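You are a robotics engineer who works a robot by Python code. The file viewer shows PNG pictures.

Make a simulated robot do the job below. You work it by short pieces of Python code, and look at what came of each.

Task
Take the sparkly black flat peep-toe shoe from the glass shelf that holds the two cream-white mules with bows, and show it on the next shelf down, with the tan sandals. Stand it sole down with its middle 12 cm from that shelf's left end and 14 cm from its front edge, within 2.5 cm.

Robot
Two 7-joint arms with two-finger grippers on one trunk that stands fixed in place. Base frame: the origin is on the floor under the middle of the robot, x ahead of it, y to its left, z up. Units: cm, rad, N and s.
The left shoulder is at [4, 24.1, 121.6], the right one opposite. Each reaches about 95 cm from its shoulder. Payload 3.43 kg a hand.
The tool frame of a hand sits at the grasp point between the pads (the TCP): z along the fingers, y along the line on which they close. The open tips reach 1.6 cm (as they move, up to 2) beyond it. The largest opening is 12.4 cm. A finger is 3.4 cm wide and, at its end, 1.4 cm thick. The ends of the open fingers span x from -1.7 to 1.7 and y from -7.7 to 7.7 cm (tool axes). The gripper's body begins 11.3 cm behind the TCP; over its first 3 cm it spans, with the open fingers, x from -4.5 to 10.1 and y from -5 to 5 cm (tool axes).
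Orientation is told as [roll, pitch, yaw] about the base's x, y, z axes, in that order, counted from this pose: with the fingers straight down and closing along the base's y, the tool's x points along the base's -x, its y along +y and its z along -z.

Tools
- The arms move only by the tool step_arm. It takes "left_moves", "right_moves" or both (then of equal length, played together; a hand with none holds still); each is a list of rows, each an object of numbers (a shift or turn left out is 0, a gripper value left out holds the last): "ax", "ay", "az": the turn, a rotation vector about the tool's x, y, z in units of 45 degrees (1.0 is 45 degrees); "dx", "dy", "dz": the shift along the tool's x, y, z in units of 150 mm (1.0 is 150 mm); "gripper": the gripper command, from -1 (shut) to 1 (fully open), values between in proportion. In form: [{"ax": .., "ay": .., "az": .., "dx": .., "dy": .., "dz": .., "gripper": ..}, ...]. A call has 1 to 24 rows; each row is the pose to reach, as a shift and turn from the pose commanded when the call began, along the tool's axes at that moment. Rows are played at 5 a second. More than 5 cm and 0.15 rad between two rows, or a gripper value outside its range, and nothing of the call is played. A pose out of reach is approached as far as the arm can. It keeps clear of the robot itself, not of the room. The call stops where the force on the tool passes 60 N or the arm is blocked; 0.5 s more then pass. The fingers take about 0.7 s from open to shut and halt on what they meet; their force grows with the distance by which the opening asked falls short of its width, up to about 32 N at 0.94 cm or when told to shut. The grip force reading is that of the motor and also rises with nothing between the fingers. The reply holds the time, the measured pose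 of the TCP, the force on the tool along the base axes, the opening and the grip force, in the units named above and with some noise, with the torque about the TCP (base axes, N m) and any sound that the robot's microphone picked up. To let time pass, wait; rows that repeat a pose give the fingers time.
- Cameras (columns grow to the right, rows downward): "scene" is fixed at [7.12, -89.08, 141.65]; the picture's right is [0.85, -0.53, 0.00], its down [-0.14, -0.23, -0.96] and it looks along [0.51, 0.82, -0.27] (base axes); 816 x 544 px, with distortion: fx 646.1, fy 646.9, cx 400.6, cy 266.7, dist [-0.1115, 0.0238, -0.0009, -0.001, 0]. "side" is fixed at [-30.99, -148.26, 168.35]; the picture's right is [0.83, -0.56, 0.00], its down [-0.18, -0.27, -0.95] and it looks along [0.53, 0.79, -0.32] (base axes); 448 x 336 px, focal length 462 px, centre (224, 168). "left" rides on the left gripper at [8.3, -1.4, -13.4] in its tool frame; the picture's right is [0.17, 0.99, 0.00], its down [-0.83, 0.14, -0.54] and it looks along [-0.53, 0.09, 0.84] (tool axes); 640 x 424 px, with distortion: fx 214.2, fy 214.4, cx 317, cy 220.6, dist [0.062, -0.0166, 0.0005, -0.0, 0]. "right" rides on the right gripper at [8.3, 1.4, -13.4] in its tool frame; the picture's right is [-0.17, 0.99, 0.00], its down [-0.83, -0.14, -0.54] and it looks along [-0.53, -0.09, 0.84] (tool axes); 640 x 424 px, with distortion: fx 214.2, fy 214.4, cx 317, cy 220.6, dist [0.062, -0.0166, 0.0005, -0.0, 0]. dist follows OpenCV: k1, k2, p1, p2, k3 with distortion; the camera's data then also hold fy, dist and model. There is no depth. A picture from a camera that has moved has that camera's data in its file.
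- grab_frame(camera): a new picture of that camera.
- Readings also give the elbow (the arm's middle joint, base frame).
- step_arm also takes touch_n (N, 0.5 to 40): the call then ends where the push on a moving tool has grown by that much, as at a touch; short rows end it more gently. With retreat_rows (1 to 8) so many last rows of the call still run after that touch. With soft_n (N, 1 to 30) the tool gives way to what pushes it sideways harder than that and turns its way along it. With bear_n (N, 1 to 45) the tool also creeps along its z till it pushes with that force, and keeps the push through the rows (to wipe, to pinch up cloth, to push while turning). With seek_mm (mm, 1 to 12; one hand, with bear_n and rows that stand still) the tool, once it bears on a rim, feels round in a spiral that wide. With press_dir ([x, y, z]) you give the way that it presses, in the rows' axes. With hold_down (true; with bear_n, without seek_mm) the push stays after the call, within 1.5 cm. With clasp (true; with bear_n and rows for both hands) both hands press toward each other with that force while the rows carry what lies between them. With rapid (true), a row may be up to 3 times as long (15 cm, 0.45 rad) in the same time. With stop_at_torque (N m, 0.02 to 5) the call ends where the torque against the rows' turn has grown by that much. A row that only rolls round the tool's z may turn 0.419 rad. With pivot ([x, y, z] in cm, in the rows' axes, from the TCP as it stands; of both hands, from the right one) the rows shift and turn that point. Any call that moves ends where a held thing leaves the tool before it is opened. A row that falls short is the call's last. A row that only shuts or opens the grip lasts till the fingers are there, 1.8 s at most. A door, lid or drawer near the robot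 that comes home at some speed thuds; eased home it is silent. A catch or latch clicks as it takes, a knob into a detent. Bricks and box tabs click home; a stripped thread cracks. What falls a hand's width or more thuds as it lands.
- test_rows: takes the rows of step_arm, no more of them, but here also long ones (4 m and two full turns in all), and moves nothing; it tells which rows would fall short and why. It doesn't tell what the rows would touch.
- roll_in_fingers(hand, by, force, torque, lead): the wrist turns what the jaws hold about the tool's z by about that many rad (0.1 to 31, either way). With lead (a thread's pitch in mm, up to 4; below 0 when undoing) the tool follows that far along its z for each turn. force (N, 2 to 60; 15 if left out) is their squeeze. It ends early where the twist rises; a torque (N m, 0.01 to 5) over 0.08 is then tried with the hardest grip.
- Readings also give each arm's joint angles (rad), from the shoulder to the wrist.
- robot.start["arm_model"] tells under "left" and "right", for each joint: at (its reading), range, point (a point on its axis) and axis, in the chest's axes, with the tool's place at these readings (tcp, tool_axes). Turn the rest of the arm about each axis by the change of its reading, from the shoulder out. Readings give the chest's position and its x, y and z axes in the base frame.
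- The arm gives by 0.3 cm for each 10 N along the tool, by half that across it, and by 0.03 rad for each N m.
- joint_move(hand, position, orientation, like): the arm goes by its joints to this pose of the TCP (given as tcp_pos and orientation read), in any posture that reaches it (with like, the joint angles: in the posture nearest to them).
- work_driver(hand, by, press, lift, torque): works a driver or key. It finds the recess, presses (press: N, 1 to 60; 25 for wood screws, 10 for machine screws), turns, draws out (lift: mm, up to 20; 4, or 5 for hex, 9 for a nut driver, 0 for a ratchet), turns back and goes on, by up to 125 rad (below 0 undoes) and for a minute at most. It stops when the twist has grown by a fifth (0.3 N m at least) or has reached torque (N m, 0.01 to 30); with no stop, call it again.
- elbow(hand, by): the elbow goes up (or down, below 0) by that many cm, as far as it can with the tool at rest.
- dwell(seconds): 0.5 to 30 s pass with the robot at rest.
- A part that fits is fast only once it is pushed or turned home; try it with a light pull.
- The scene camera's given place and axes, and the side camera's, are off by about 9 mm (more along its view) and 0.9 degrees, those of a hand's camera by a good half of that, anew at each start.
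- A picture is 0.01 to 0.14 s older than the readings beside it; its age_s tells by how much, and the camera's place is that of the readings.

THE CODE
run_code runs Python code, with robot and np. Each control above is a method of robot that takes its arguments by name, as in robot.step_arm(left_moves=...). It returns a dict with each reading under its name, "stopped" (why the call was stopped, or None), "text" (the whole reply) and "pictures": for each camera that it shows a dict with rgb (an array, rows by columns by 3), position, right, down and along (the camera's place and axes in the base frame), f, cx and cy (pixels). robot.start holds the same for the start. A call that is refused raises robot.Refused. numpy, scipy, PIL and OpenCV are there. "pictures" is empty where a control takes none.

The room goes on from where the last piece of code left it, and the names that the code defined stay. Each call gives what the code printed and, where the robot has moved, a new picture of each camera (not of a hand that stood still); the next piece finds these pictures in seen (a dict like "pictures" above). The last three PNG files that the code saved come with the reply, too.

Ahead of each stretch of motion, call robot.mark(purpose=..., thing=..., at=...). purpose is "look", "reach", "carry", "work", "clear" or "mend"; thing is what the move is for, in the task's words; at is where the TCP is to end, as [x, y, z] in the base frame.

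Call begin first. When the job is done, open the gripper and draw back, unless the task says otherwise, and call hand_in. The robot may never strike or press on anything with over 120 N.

Request:
begin()

```text
The code runs in /workdir/runs/start0.
clock: 0.0
left_tcp_pos: [30.71, 14.56, 135.27]
left_orientation: [-0.003, 0.0, 0.076]
left_wrist_force: [-0.2, -0.2, -0.2]
left_torque: [0.01, 0.0, 0.0]
left_finger_gap: 12.39
left_grasp_force: 0.2
left_joint angles: [2.468, 0.66, -1.489, 1.834, -1.649, 2.492, -2.665]
left_elbow: [23.29, 44.23, 145.87]
right_tcp_pos: [32.74, -9.38, 135.18]
right_orientation: [0.002, 0.001, 0.072]
right_wrist_force: [0.4, -0.4, 0.4]
right_torque: [-0.01, 0.01, 0.01]
right_finger_gap: 12.4
right_grasp_force: 0.1
right_joint angles: [2.466, 0.518, -1.531, 1.738, -1.585, 2.379, -2.733]
right_elbow: [24.81, -39.57, 147.62]
chest position: [-0.05, -0.03, 121.57]
chest axes: [[1.0, 0.0, 0.0], [0.0, 1.0, 0.0], [0.0, 0.0, 1.0]]
at 0 s; pictures: scene, right, left, side
```

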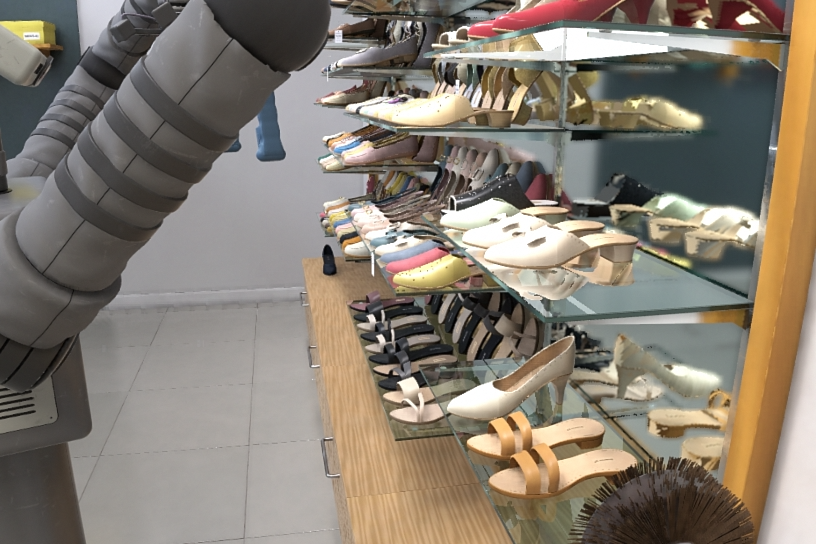

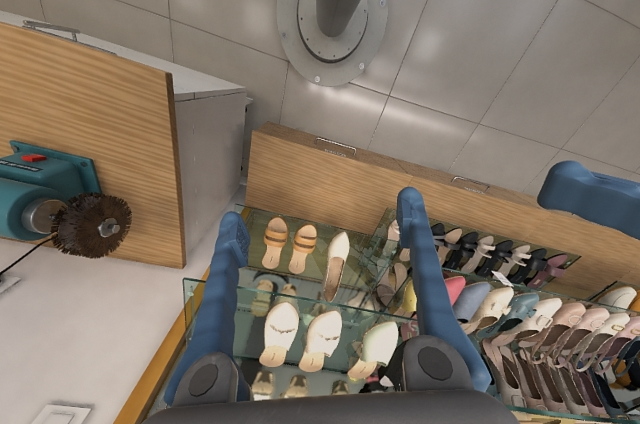

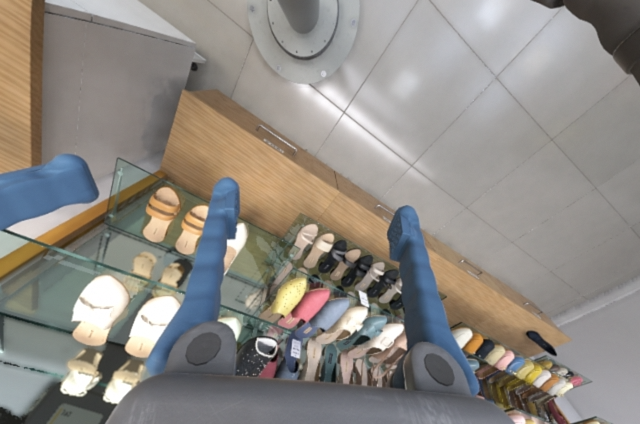

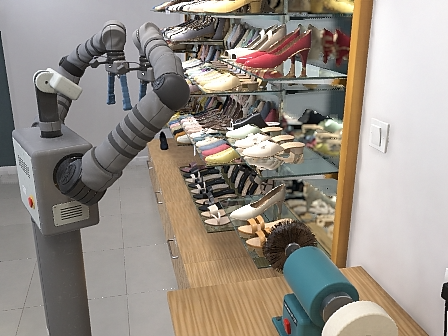

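```python
from PIL import Image
import cv2, json
S=robot.start
print(S.keys())
for k,p in S['pictures'].items():
    print(k,{a:(b if a!='rgb' else b.shape) for a,b in p.items()})
print(S['arm_model'])
def crop(p,box,sc,name):
    im=Image.fromarray(p['rgb'] if isinstance(p,dict) else p).crop(box)
    im=im.resize((int(im.width*sc),int(im.height*sc)),Image.LANCZOS); im.save(name)
crop(S['pictures']['scene'],(380,130,780,400),3.5,'a.png')
crop(S['pictures']['scene'],(360,300,760,544),3.5,'b.png')
crop(S['pictures']['right'],(170,180,470,424),4.5,'c.png')
```

```text
dict_keys(['stopped', 'text', 'clock', 'left_tcp_pos', 'left_orientation', 'left_wrist_force', 'left_torque', 'left_finger_gap', 'left_grasp_force', 'left_joint angles', 'left_elbow', 'right_tcp_pos', 'right_orientation', 'right_wrist_force', 'right_torque', 'right_finger_gap', 'right_grasp_force', 'right_joint angles', 'right_elbow', 'chest position', 'chest axes', 'pictures', 'arm_model'])
scene {'position': array([  7.12, -89.08, 141.65]), 'right': array([ 0.8505, -0.526 ,  0.    ]), 'down': array([-0.1433, -0.2318, -0.9622]), 'along': array([ 0.5061,  0.8183, -0.2725]), 'f': 646.1, 'cx': 400.6, 'cy': 266.7, 'fy': 646.9, 'dist': array([-0.1115,  0.0238, -0.0009, -0.001 ,  0.    ]), 'model': 'radial', 'age_s': 0.045, 'rgb': (544, 816, 3)}
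right {'position': array([ 24.34,  -8.57, 148.72]), 'right': array([0.0941, 0.9955, 0.0027]), 'down': array([ 0.8386, -0.0808,  0.5386]), 'along': array([ 0.5365, -0.0484, -0.8425]), 'f': 214.2, 'cx': 317.0, 'cy': 220.6, 'fy': 214.4, 'dist': array([ 0.062 , -0.0166,  0.0005, -0.    ,  0.    ]), 'model': 'radial', 'age_s': 0.03, 'rgb': (424, 640, 3)}
left {'position': array([ 22.53,  12.59, 148.37]), 'right': array([-0.2391,  0.971 , -0.0022]), 'down': array([0.8182, 0.2028, 0.5381]), 'along': array([ 0.5229,  0.1269, -0.8429]), 'f': 214.2, 'cx': 317.0, 'cy': 220.6, 'fy': 214.4, 'dist': array([ 0.062 , -0.0166,  0.0005, -0.    ,  0.    ]), 'model': 'radial', 'age_s': 0.024, 'rgb': (424, 640, 3)}
side {'position': array([ -30.99, -148.26,  168.35]), 'right': array([ 0.8303, -0.5573,  0.    ]), 'down': array([-0.1782, -0.2655, -0.9475]), 'along': array([ 0.528 ,  0.7867, -0.3197]), 'f': 461.6, 'cx': 224.0, 'cy': 168.0, 'age_s': 0.038, 'rgb': (336, 448, 3)}
{'left': {'at': [2.4672, 0.65904, -1.48859, 1.83434, -1.65003, 2.4932, -2.66512], 'range': [[-1.15192, 2.96706], [-0.40143, 2.56563], [-2.56563, 2.56563], [0.03491, 2.51327], [-2.86234, 2.86234], [-2.86234, 2.86234], [-3.00197, 3.00197]], 'point': [[4.0, 16.84, 0.0], [4.0, 24.13, 0.0], [9.42, 30.85, 6.79], [23.07, 44.09, 24.27], [26.71, 35.5, 30.27], [30.72, 14.68, 38.17], [30.72, 14.67, 32.67]], 'axis': [[0.0, -1.0, 0.0], [-0.7811, 0.0, 0.6244], [-0.4937, -0.6123, -0.6175], [0.8099, -0.065, -0.583], [-0.1773, 0.9202, -0.3489], [0.3385, 0.7979, 0.4988], [0.0003, 0.0016, 1.0]], 'slides': [False, False, False, False, False, False, False], 'tcp': [30.71, 14.64, 13.67], 'tool_axes': [[-0.9972, -0.075, 0.0004], [-0.075, 0.9972, -0.0015], [-0.0003, -0.0016, -1.0]]}, 'right': {'at': [2.46667, 0.51889, -1.53135, 1.738, -1.58476,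 2.37819, -2.73249], 'range': [[-1.15192, 2.96706], [-0.40143, 2.56563], [-2.56563, 2.56563], [0.03491, 2.51327], [-2.86234, 2.86234], [-2.86234, 2.86234], [-3.00197, 3.00197]], 'point': [[4.0, -16.83, 0.0], [4.0, -24.12, 0.0], [9.96, -29.57, 7.45], [24.74, -39.58, 26.12], [28.53, -30.67, 31.54], [32.71, -9.44, 38.17], [32.7, -9.43, 32.67]], 'axis': [[0.0, -1.0, 0.0], [0.7808, 0.0, -0.6248], [0.5426, -0.4959, 0.678], [-0.7924, -0.0342, 0.6091], [0.1847, 0.9381, 0.2929], [-0.4015, 0.768, -0.499], [-0.0002, 0.0015, -1.0]], 'slides': [False, False, False, False, False, False, False], 'tcp': [32.7, -9.4, 13.67], 'tool_axes': [[-0.9973, -0.0728, 0.0001], [-0.0728, 0.9973, 0.0015], [-0.0002, 0.0015, -1.0]]}}
at 0 s; pictures: a.png, b.png, c.png
```

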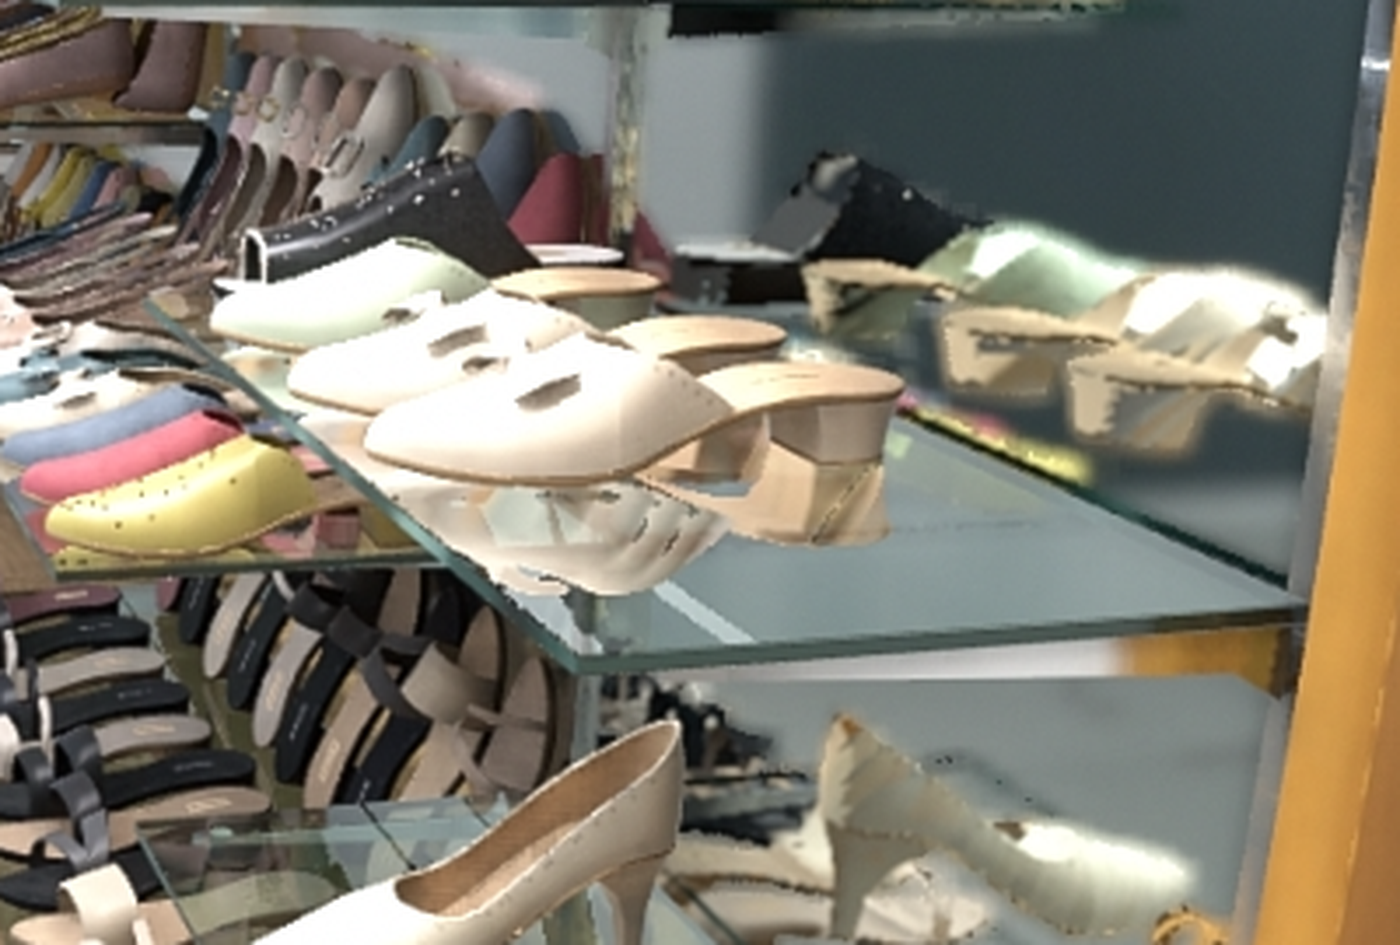

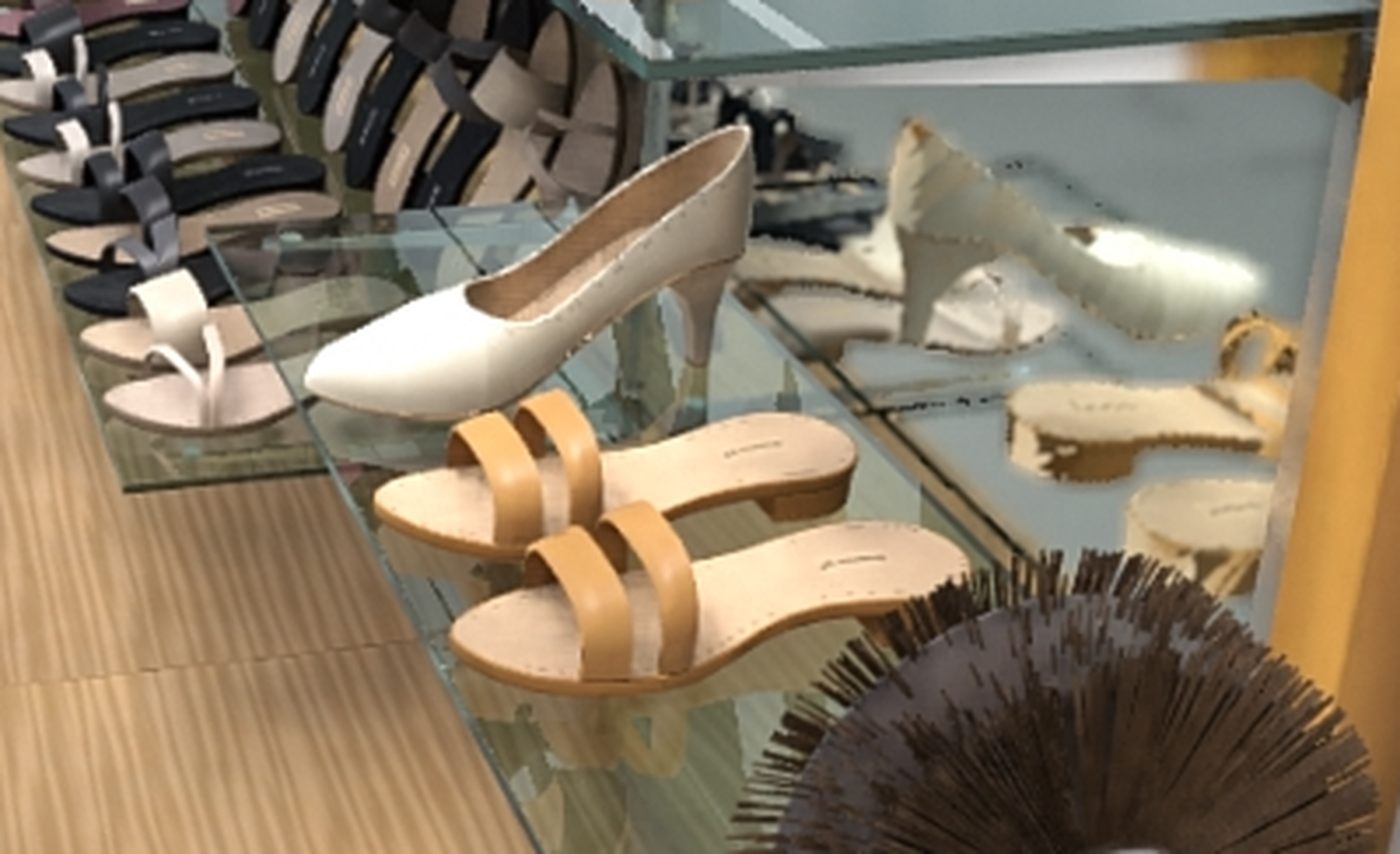

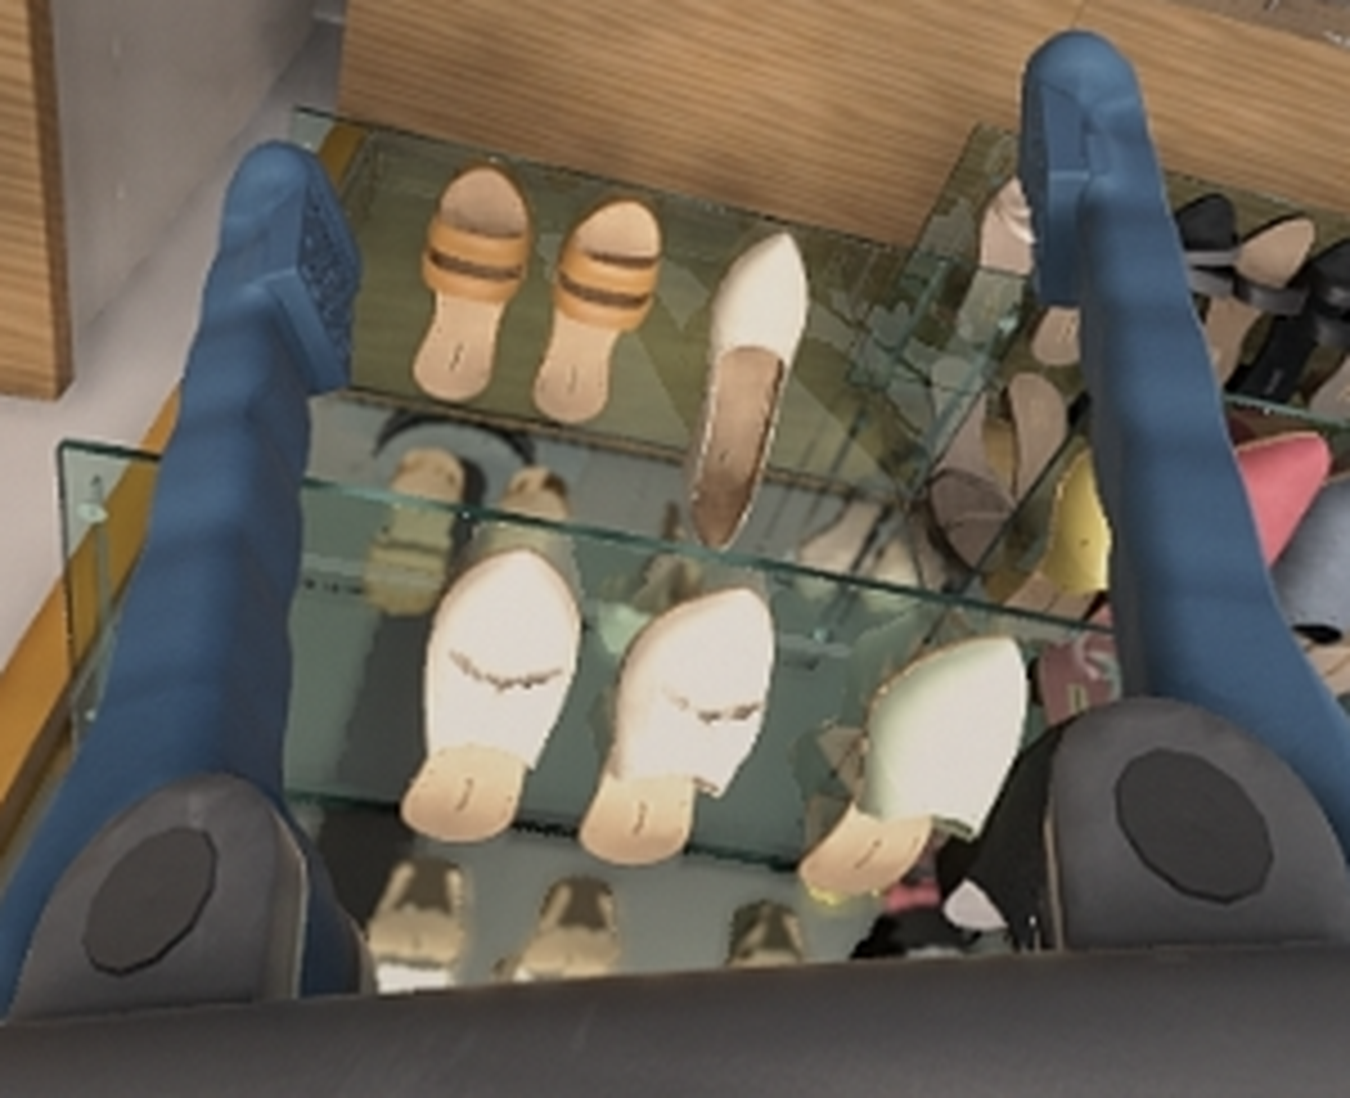

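```python
P0=S['pictures']
crop(P0['left'],(180,200,360,400),7,'a.png')
crop(P0['left'],(0,130,300,424),4.5,'b.png')
crop(P0['side'],(170,40,370,290),5.5,'c.png')
```

```text
at 0 s; pictures: a.png, b.png, c.png
```

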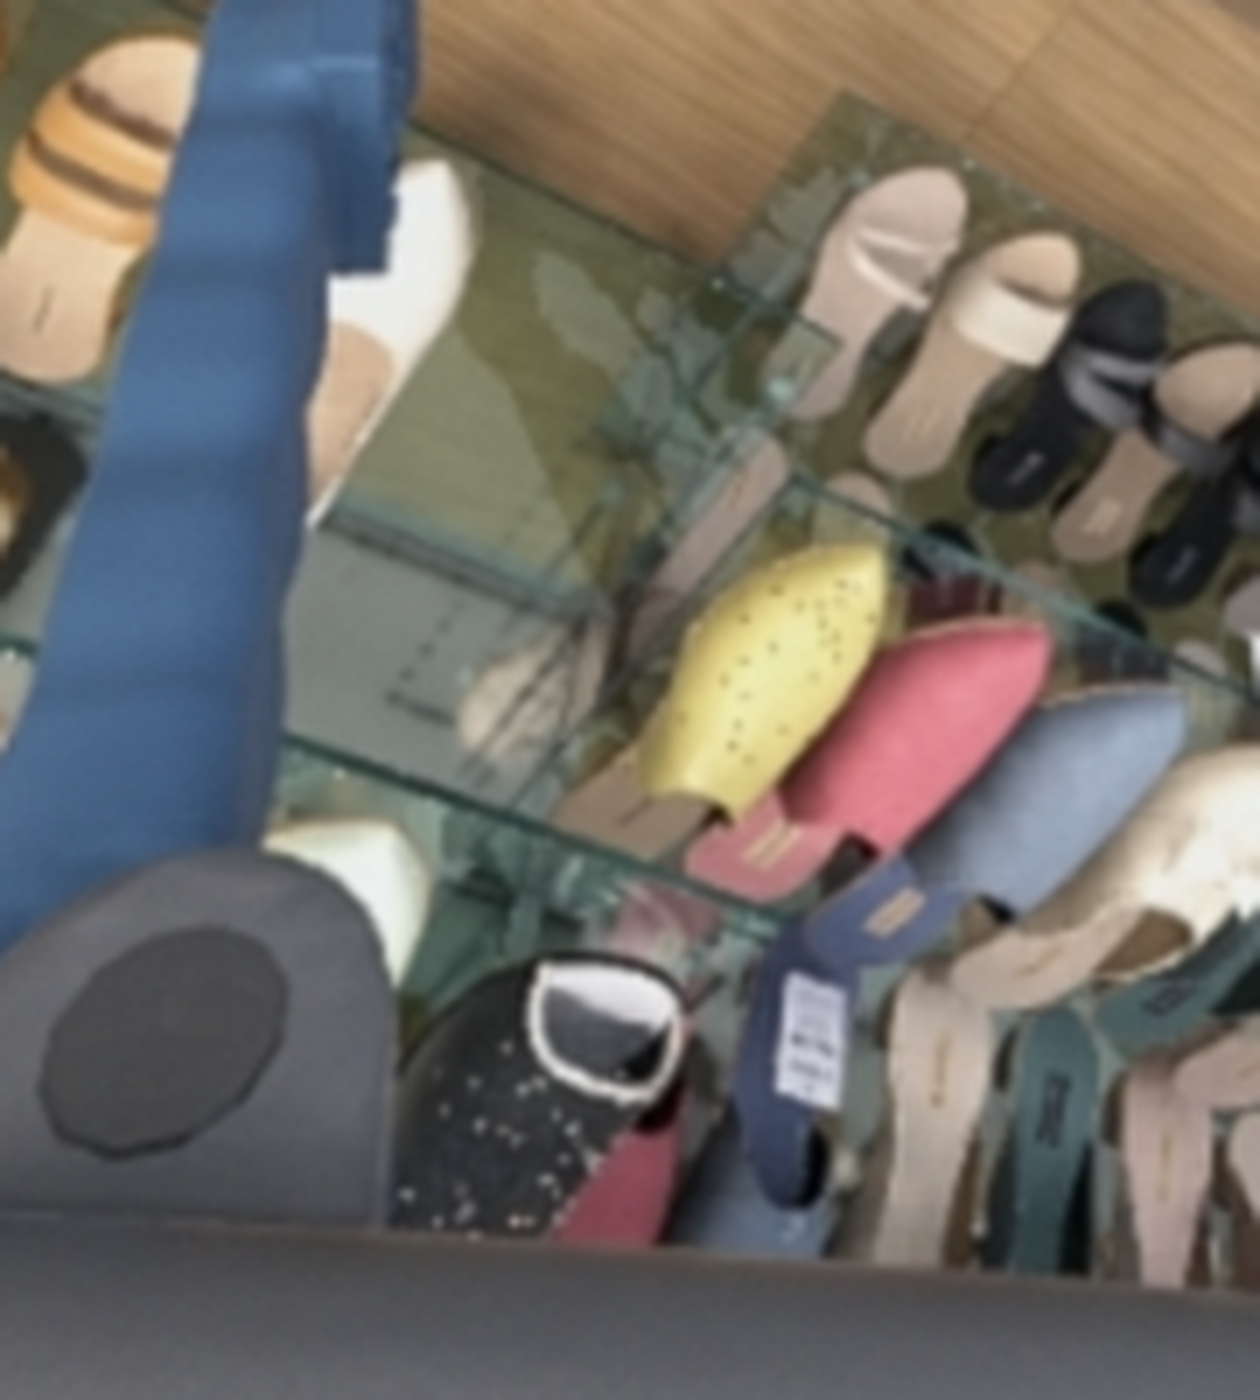

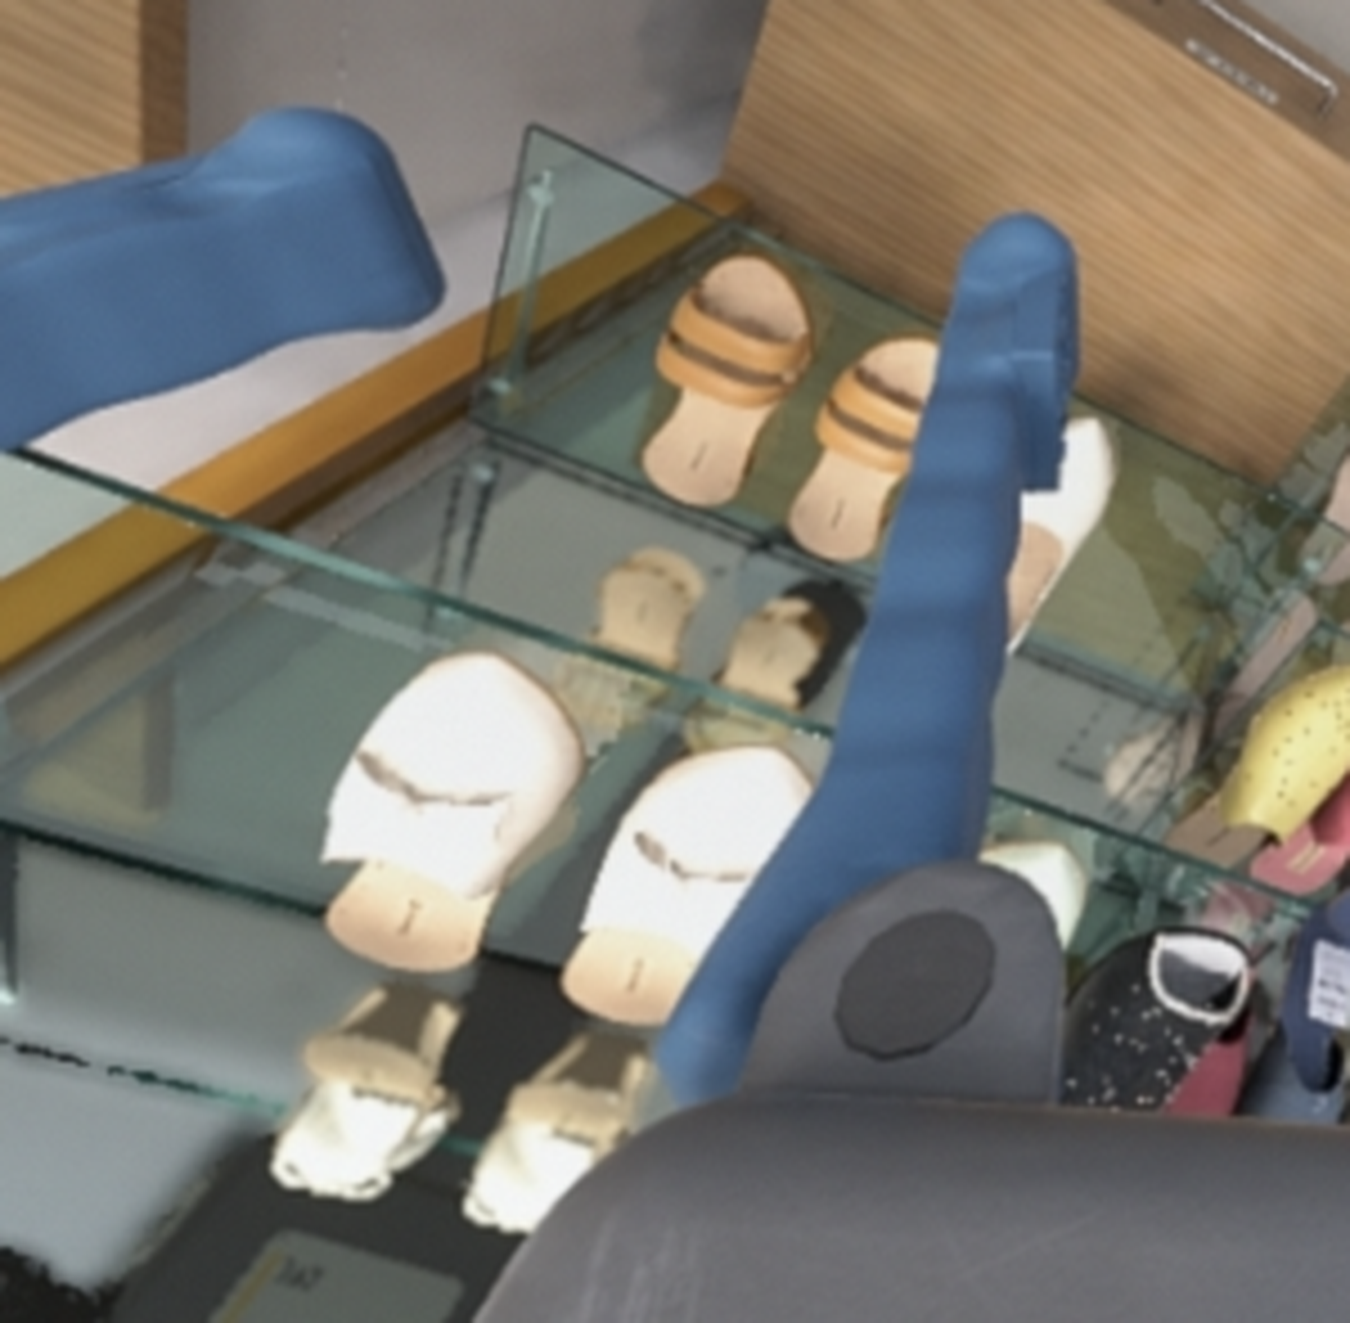

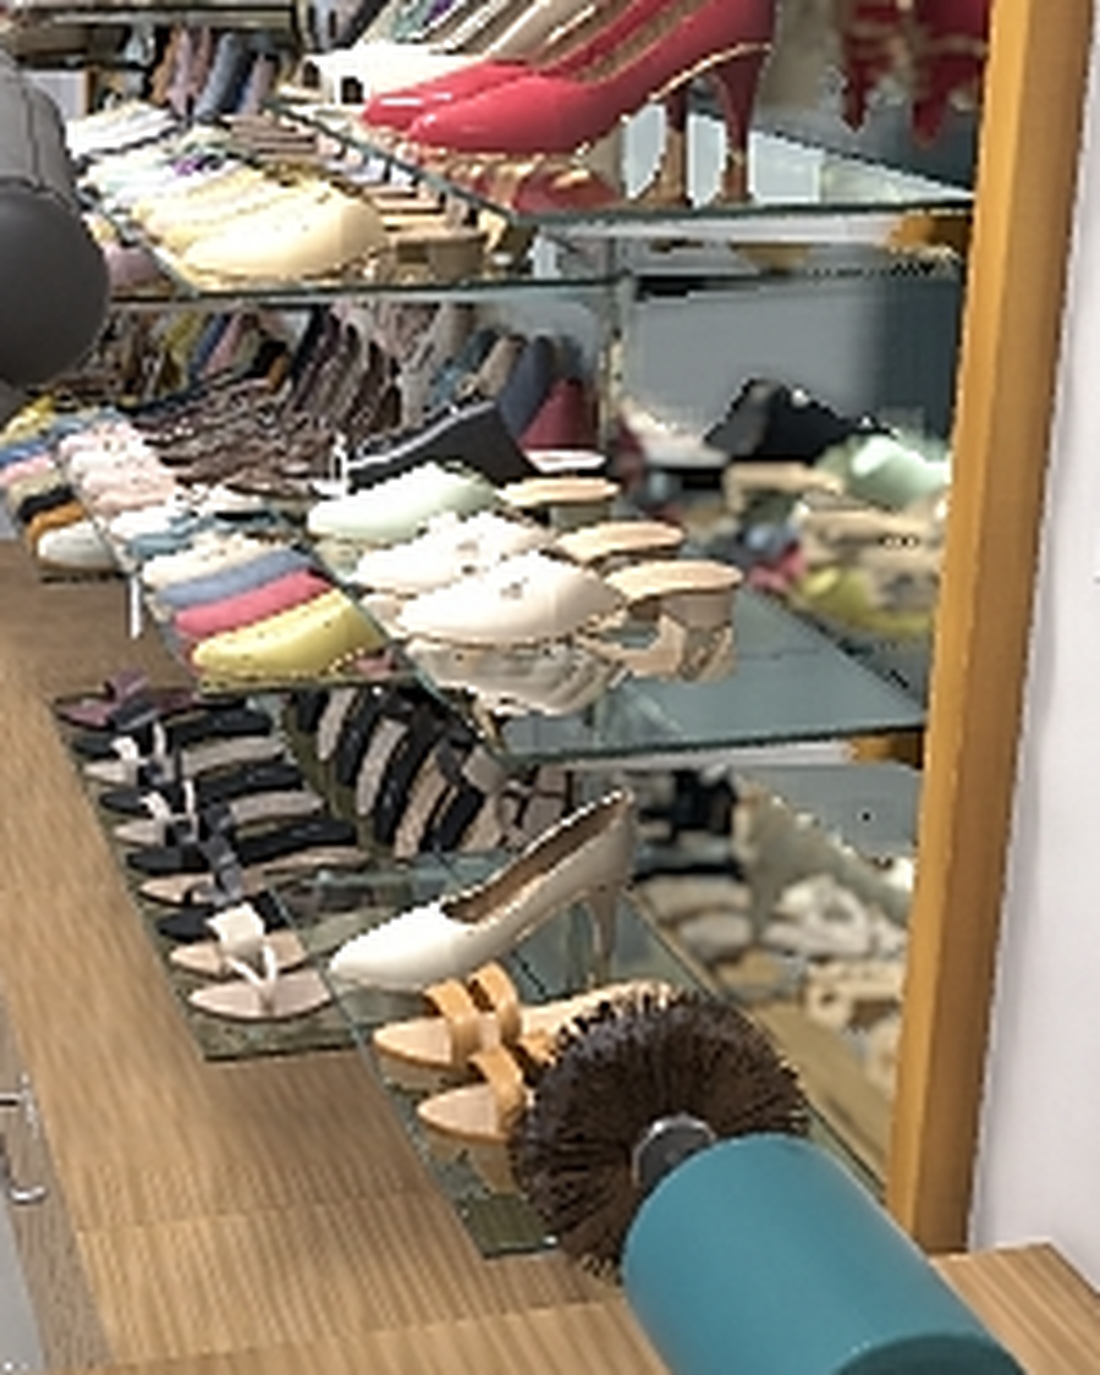

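```python
from scipy.spatial.transform import Rotation as Rot
from scipy.optimize import least_squares
def K(p): return np.array([[p['f'],0,p['cx']],[0,p.get('fy',p['f']),p['cy']],[0,0,1.]])
def D(p): return np.array(p.get('dist',np.zeros(5)),float)
def RC(p): return np.array([p['right'],p['down'],p['along']],float)
def ray(p,uv):
    n=cv2.undistortPointsIter(np.array([[uv]],float),K(p),D(p),None,None,(3,100,1e-9))[0,0]
    d=RC(p).T@np.array([n[0],n[1],1]); return np.array(p['position'],float),d/np.linalg.norm(d)
def proj(p,X):
    X=np.atleast_2d(np.array(X,float)); Xc=(X-p['position'])@RC(p).T
    return cv2.projectPoints(Xc,np.zeros(3),np.zeros(3),K(p),D(p))[0][:,0]
def tri(obs):
    A=np.zeros((3,3));b=np.zeros(3)
    for p,uv in obs:
        o,d=ray(p,uv);M=np.eye(3)-np.outer(d,d);A+=M;b+=M@o
    X=np.linalg.solve(A,b)
    return X,[np.round(proj(p,X)[0]-uv,1) for p,uv in obs]
def onz(p,uv,z):
    o,d=ray(p,uv);return o+d*(z-o[2])/d[2]
np.set_printoptions(precision=2,suppress=True,linewidth=150)
def cp(x0,y0,s): return lambda x,y:(x0+x/s-0.5,y0+y/s-0.5)
sa=cp(380,130,3.5);sb=cp(360,300,3.5);rc=cp(170,180,4.5);la=cp(180,200,7);lb=cp(0,130,4.5);sd=cp(170,40,5.5)
pts={
'M_fr':dict(scene=sa(580,660),right=rc(62,442),side=sd(510,760)),
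'S_fl':dict(scene=sb(208,230),left=la(838,340),side=sd(265,880)),
'S_fr':dict(right=rc(296,107),left=lb(530,125),side=sd(484,1255)),
'low_fr':dict(scene=sb(124,490),right=rc(980,123),left=la(843,90),side=sd(205,1060)),
'pump_toe':dict(scene=sb(305,383),right=rc(786,232),left=la(440,160),side=sd(328,968)),
'sand1_toe':dict(scene=sb(450,635),right=rc(490,163),left=lb(752,255),side=sd(417,1110)),
'sand2_toe':dict(scene=sb(375,497),right=rc(630,198),side=sd(373,1038)),
'mule1_toe':dict(scene=sa(364,445),right=rc(527,548),left=lb(487,652),side=sd(396,620)),
'mule2_toe':dict(scene=sa(288,385),right=rc(748,588),left=lb(775,748),side=sd(352,578)),
'green_toe':dict(scene=sa(210,322),right=rc(1012,638),left=la(392,822),side=sd(308,520)),
'yellow_toe':dict(scene=sa(45,520),left=la(882,545),side=sd(192,658)),
'pink_toe':dict(scene=sa(20,480),left=la(1050,625),right=rc(1325,435),side=sd(175,622)),
'pump_top':dict(scene=sb(745,127),right=rc(712,548),side=sd(627,793)),
'mule1_logo':dict(scene=sa(790,378),right=rc(466,793),left=lb(410,917)),
'sand1_logo':dict(scene=sb(853,560),right=rc(456,357),left=lb(699,457)),
'sand2_logo':dict(scene=sb(752,448),right=rc(573,380),left=lb(838,513)),
'black_toe':dict(scene=sa(212,288),left=la(625,957)),
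'black_peeptop':dict(scene=sa(254,232),left=la(610,1095),side=sd(340,440)),
'black_top':dict(scene=sa(462,155),side=sd(487,400)),
'black_heel':dict(scene=sa(624,253),side=sd(605,459)),
'U_fr':dict(scene=(562,22),side=sd(520,215)),
'U_fl':dict(scene=(431,53),side=sd(268,103)),
}
for k,o in pts.items():
    X,e=tri([(P0[c],uv) for c,uv in o.items()]);print(k,X,dict(zip(o,e)))
```

```text
M_fr [ 56.57 -39.6  117.  ] {'scene': array([-2.2, -5.5]), 'right': array([-1.,  3.]), 'side': array([-0.4,  3.4])}
S_fl [77.4  18.42 84.16] {'scene': array([-3.4, -4.3]), 'left': array([-1. ,  2.2]), 'side': array([0.1, 3.2])}
S_fr [ 55.58 -38.87  84.84] {'right': array([-0.5,  0. ]), 'left': array([-0.6,  2.4]), 'side': array([-1.7,  1.3])}
low_fr [70.03 16.35 69.96] {'scene': array([-3.4, -7.2]), 'right': array([-0.8, -0.9]), 'left': array([-0.6,  2.2]), 'side': array([0.3, 3.7])}
pump_toe [69.24 -3.09 86.09] {'scene': array([-4.3, -6.8]), 'right': array([-0.5, -0.7]), 'left': array([-1. ,  2.7]), 'side': array([0.4, 3.9])}
sand1_toe [ 60.78 -25.55  86.51] {'scene': array([-4.9, -6.8]), 'right': array([-1.6,  0.2]), 'left': array([0. , 2.7]), 'side': array([-0.3,  3.8])}
sand2_toe [ 65.04 -15.05  86.67] {'scene': array([-3.1, -7.1]), 'right': array([-0.5,  0.7]), 'side': array([0.7, 3.1])}
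mule1_toe [ 63.61 -18.94 118.62] {'scene': array([-5. , -5.3]), 'right': array([-0.5,  0.4]), 'left': array([-3. ,  5.3]), 'side': array([0.3, 4.5])}
mule2_toe [ 67.76  -8.27 118.46] {'scene': array([-4.5, -4.8]), 'right': array([ 0.4, -0.3]), 'left': array([-2.8,  4.7]), 'side': array([0.8, 4. ])}
green_toe [ 72.78   5.02 118.61] {'scene': array([-3.7, -5. ]), 'right': array([ 0.2, -0.1]), 'left': array([-2.2,  6.1]), 'side': array([0.3, 4.8])}
yellow_toe [ 71.93  20.71 103.99] {'scene': array([-4.5, -4.1]), 'left': array([-1.3,  4.2]), 'side': array([0.2, 3.9])}
pink_toe [ 75.25  29.03 104.15] {'scene': array([-3.7, -4.8]), 'left': array([-1.4,  5. ]), 'right': array([ 0. , -0.8]), 'side': array([0. , 4.4])}
pump_top [ 91.99 -11.04  98.24] {'scene': array([-3.8, -6.9]), 'right': array([-0.4,  0.8]), 'side': array([1.1, 3.4])}
mule1_logo [ 82.61 -25.51 119.53] {'scene': array([-0.6,  0.8]), 'right': array([-0.4, -1.5]), 'left': array([-0.9,  2.4])}
sand1_logo [ 79.76 -31.87  85.74] {'scene': array([-0.2, -0.1]), 'right': array([-0.4, -1.2]), 'left': array([-0. ,  1.4])}
sand2_logo [ 83.34 -22.2   85.69] {'scene': array([-0.2, -0.1]), 'right': array([-0.4, -1.5]), 'left': array([-0.1,  1.6])}
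black_toe [ 79.67  13.67 117.09] {'scene': array([-0.7,  1.3]), 'left': array([-0.4,  1.3])}
black_peeptop [ 82.21  14.18 121.51] {'scene': array([-3.4, -6.3]), 'left': array([-1.2,  5.9]), 'side': array([0.6, 5.4])}
black_top [100.44  17.67 123.71] {'scene': array([-4. , -3.3]), 'side': array([1.8, 1.5])}
black_heel [106.22   8.99 118.96] {'scene': array([-3.8, -6.1]), 'side': array([1.8, 2.8])}
U_fr [ 59.8  -36.07 148.69] {'scene': array([-4.7, -2.5]), 'side': array([1.6, 0.8])}
U_fl [ 86.81  29.77 148.49] {'scene': array([-5.7, -0.9]), 'side': array([2.7, 0.4])}
at 0 s; pictures: none, as the robot has not moved
```

```python
def avg(cam,n=8):
    ps=[robot.grab_frame(camera=cam)['pictures'][cam] for _ in range(n)]
    p=dict(ps[0]); p['rgb']=np.mean([q['rgb'].astype(float) for q in ps],0).round().astype(np.uint8)
    for k in ['position','right','down','along']: p[k]=np.mean([q[k] for q in ps],0)
    return p
A0={c:avg(c,4) for c in ['scene','side','left','right']}
for c in A0: print(c,[A0[c][k] for k in ['position','right','down','along']])
R0=np.array([[-1,0,0],[0,1,0],[0,0,-1.]])
def Rof(o): return Rot.from_euler('xyz',o).as_matrix()@R0
for h in ['left','right']:
    R=Rof(S[h+'_orientation']);t=np.array(S[h+'_tcp_pos'])
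    for s in(-1,1):
        X=t+R@[0,6.95*s,1.6]
        print(h,s,X,[ (c,proj(A0[c],X)) for c in A0])
crop(A0['scene'],(200,80,320,180),10,'a.png')
crop(A0['side'],(90,55,170,125),14,'b.png')
crop(A0['scene'],(410,150,610,260),7,'c.png')
```

```text
scene [array([  7.12, -89.08, 141.65]), array([ 0.85, -0.53,  0.  ]), array([-0.14, -0.23, -0.96]), array([ 0.51,  0.82, -0.27])]
side [array([ -30.99, -148.26,  168.35]), array([ 0.83, -0.56,  0.  ]), array([-0.18, -0.27, -0.95]), array([ 0.53,  0.79, -0.32])]
left [array([ 22.53,  12.59, 148.37]), array([-0.24,  0.97, -0.  ]), array([0.82, 0.2 , 0.54]), array([ 0.52,  0.13, -0.84])]
right [array([ 24.34,  -8.57, 148.72]), array([0.09, 1.  , 0.  ]), array([ 0.84, -0.08,  0.54]), array([ 0.54, -0.05, -0.84])]
left -1 [ 31.24   7.63 133.69] [('scene', array([[193.81, 142.44]])), ('side', array([[126.44, 113.58]])), ('left', array([[225.7 , 196.93]])), ('right', array([[558.64, 168.42]]))]
left 1 [ 30.18  21.49 133.65] [('scene', array([[166.08, 137.29]])), ('side', array([[109.71, 107.76]])), ('left', array([[401.29, 222.39]])), ('right', array([[738.83, 142.76]]))]
right -1 [ 33.24 -16.31 133.57] [('scene', array([[263.15, 156.76]])), ('side', array([[161.33, 126.07]])), ('left', array([[-106.27,  150.94]])), ('right', array([[233.68, 219.72]]))]
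right 1 [ 32.24  -2.44 133.59] [('scene', array([[220.34, 147.91]])), ('side', array([[140.6 , 118.57]])), ('left', array([[ 73.78, 176.66]])), ('right', array([[405.22, 194.41]]))]
at 0 s; pictures: a.png, b.png, c.png
```

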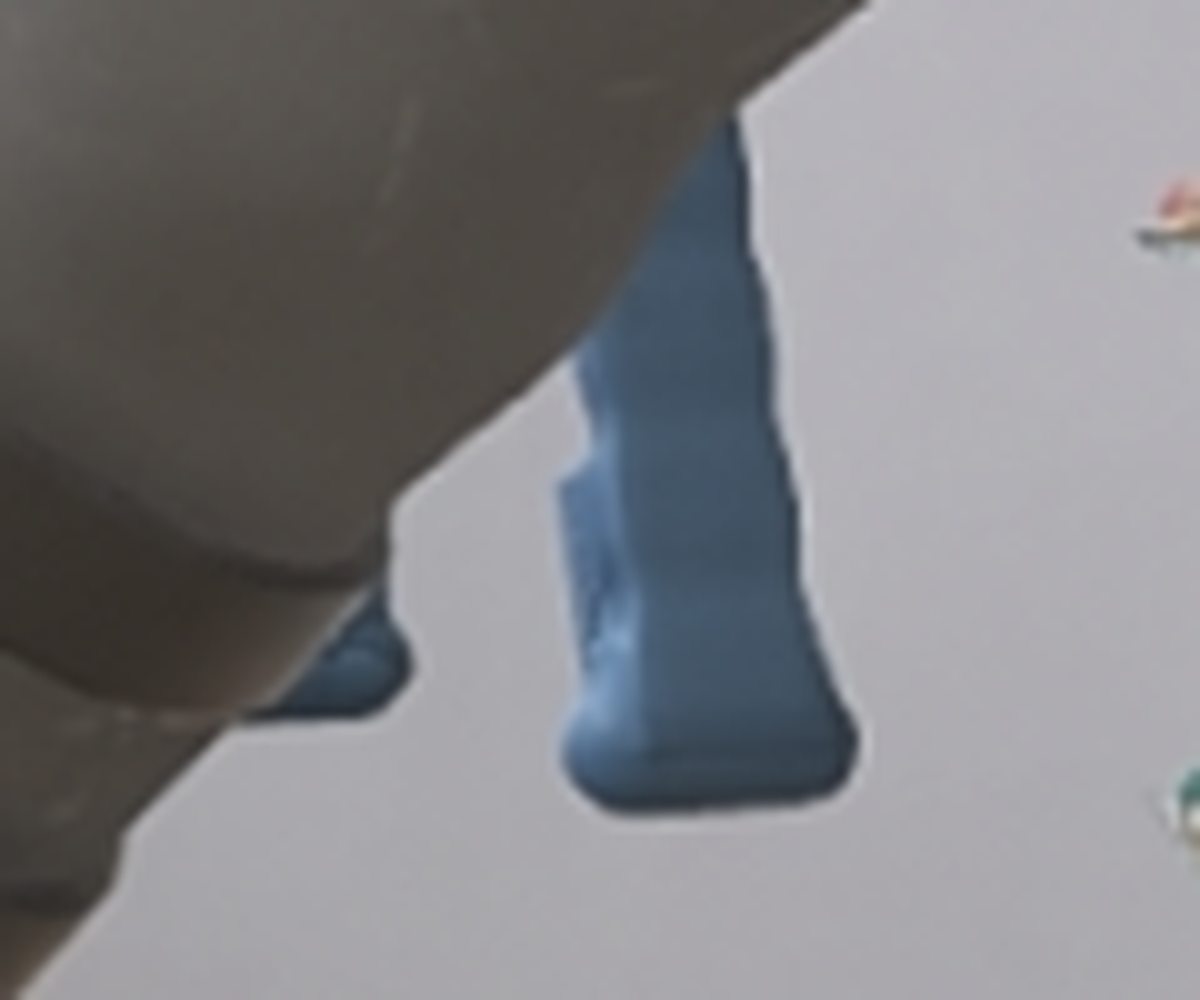

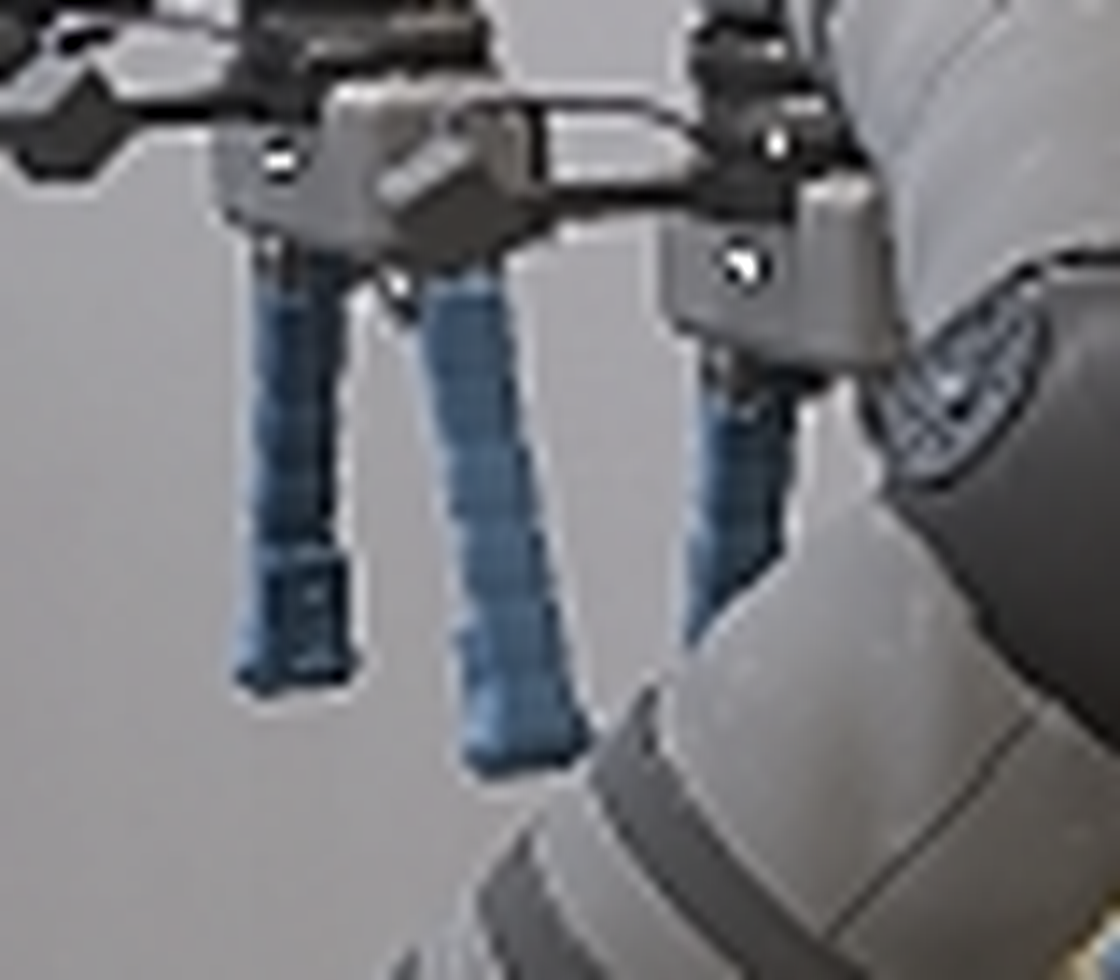

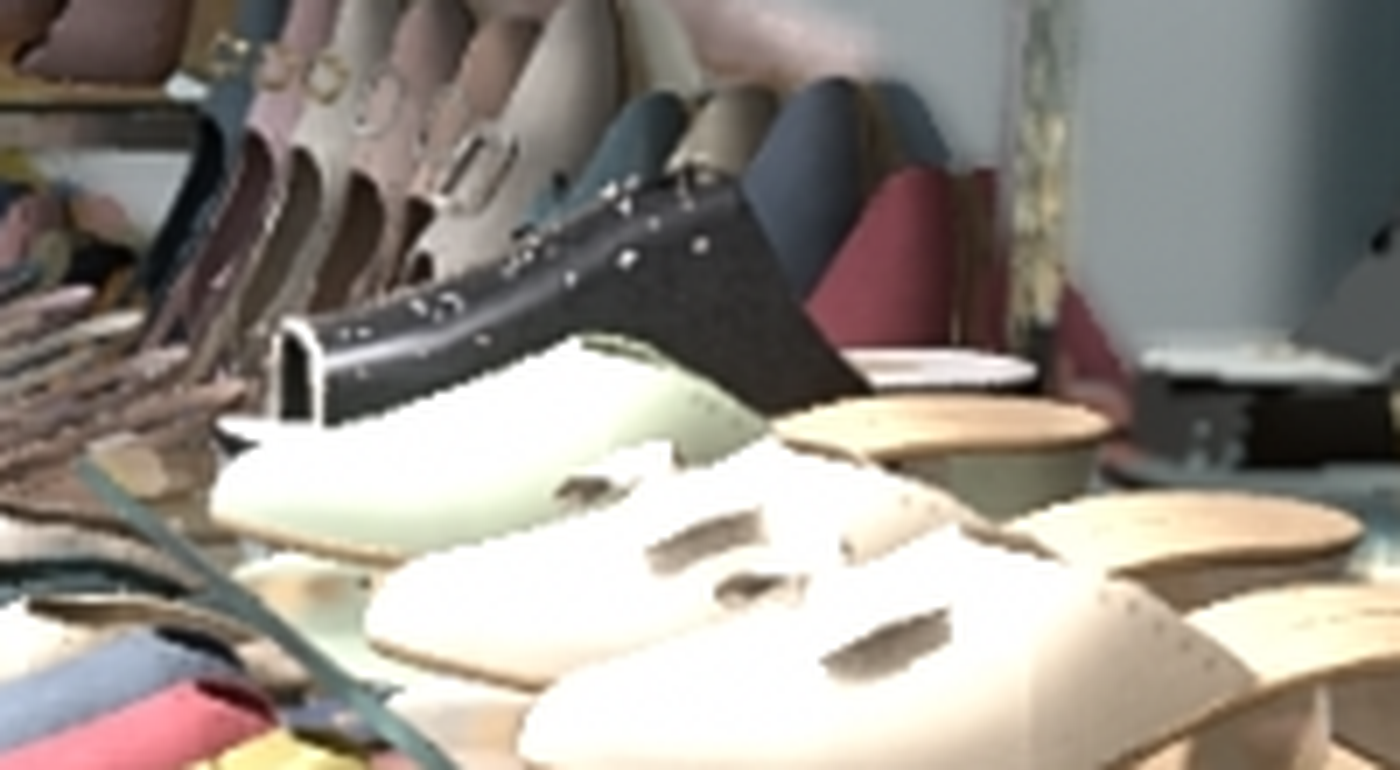

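```python
crop(A0['scene'],(405,340,585,430),8,'a.png')
crop(A0['left'],(215,205,325,345),10,'b.png')
crop(A0['right'],(320,200,440,330),10,'c.png')
```

```text
at 0 s; pictures: a.png, b.png, c.png
```

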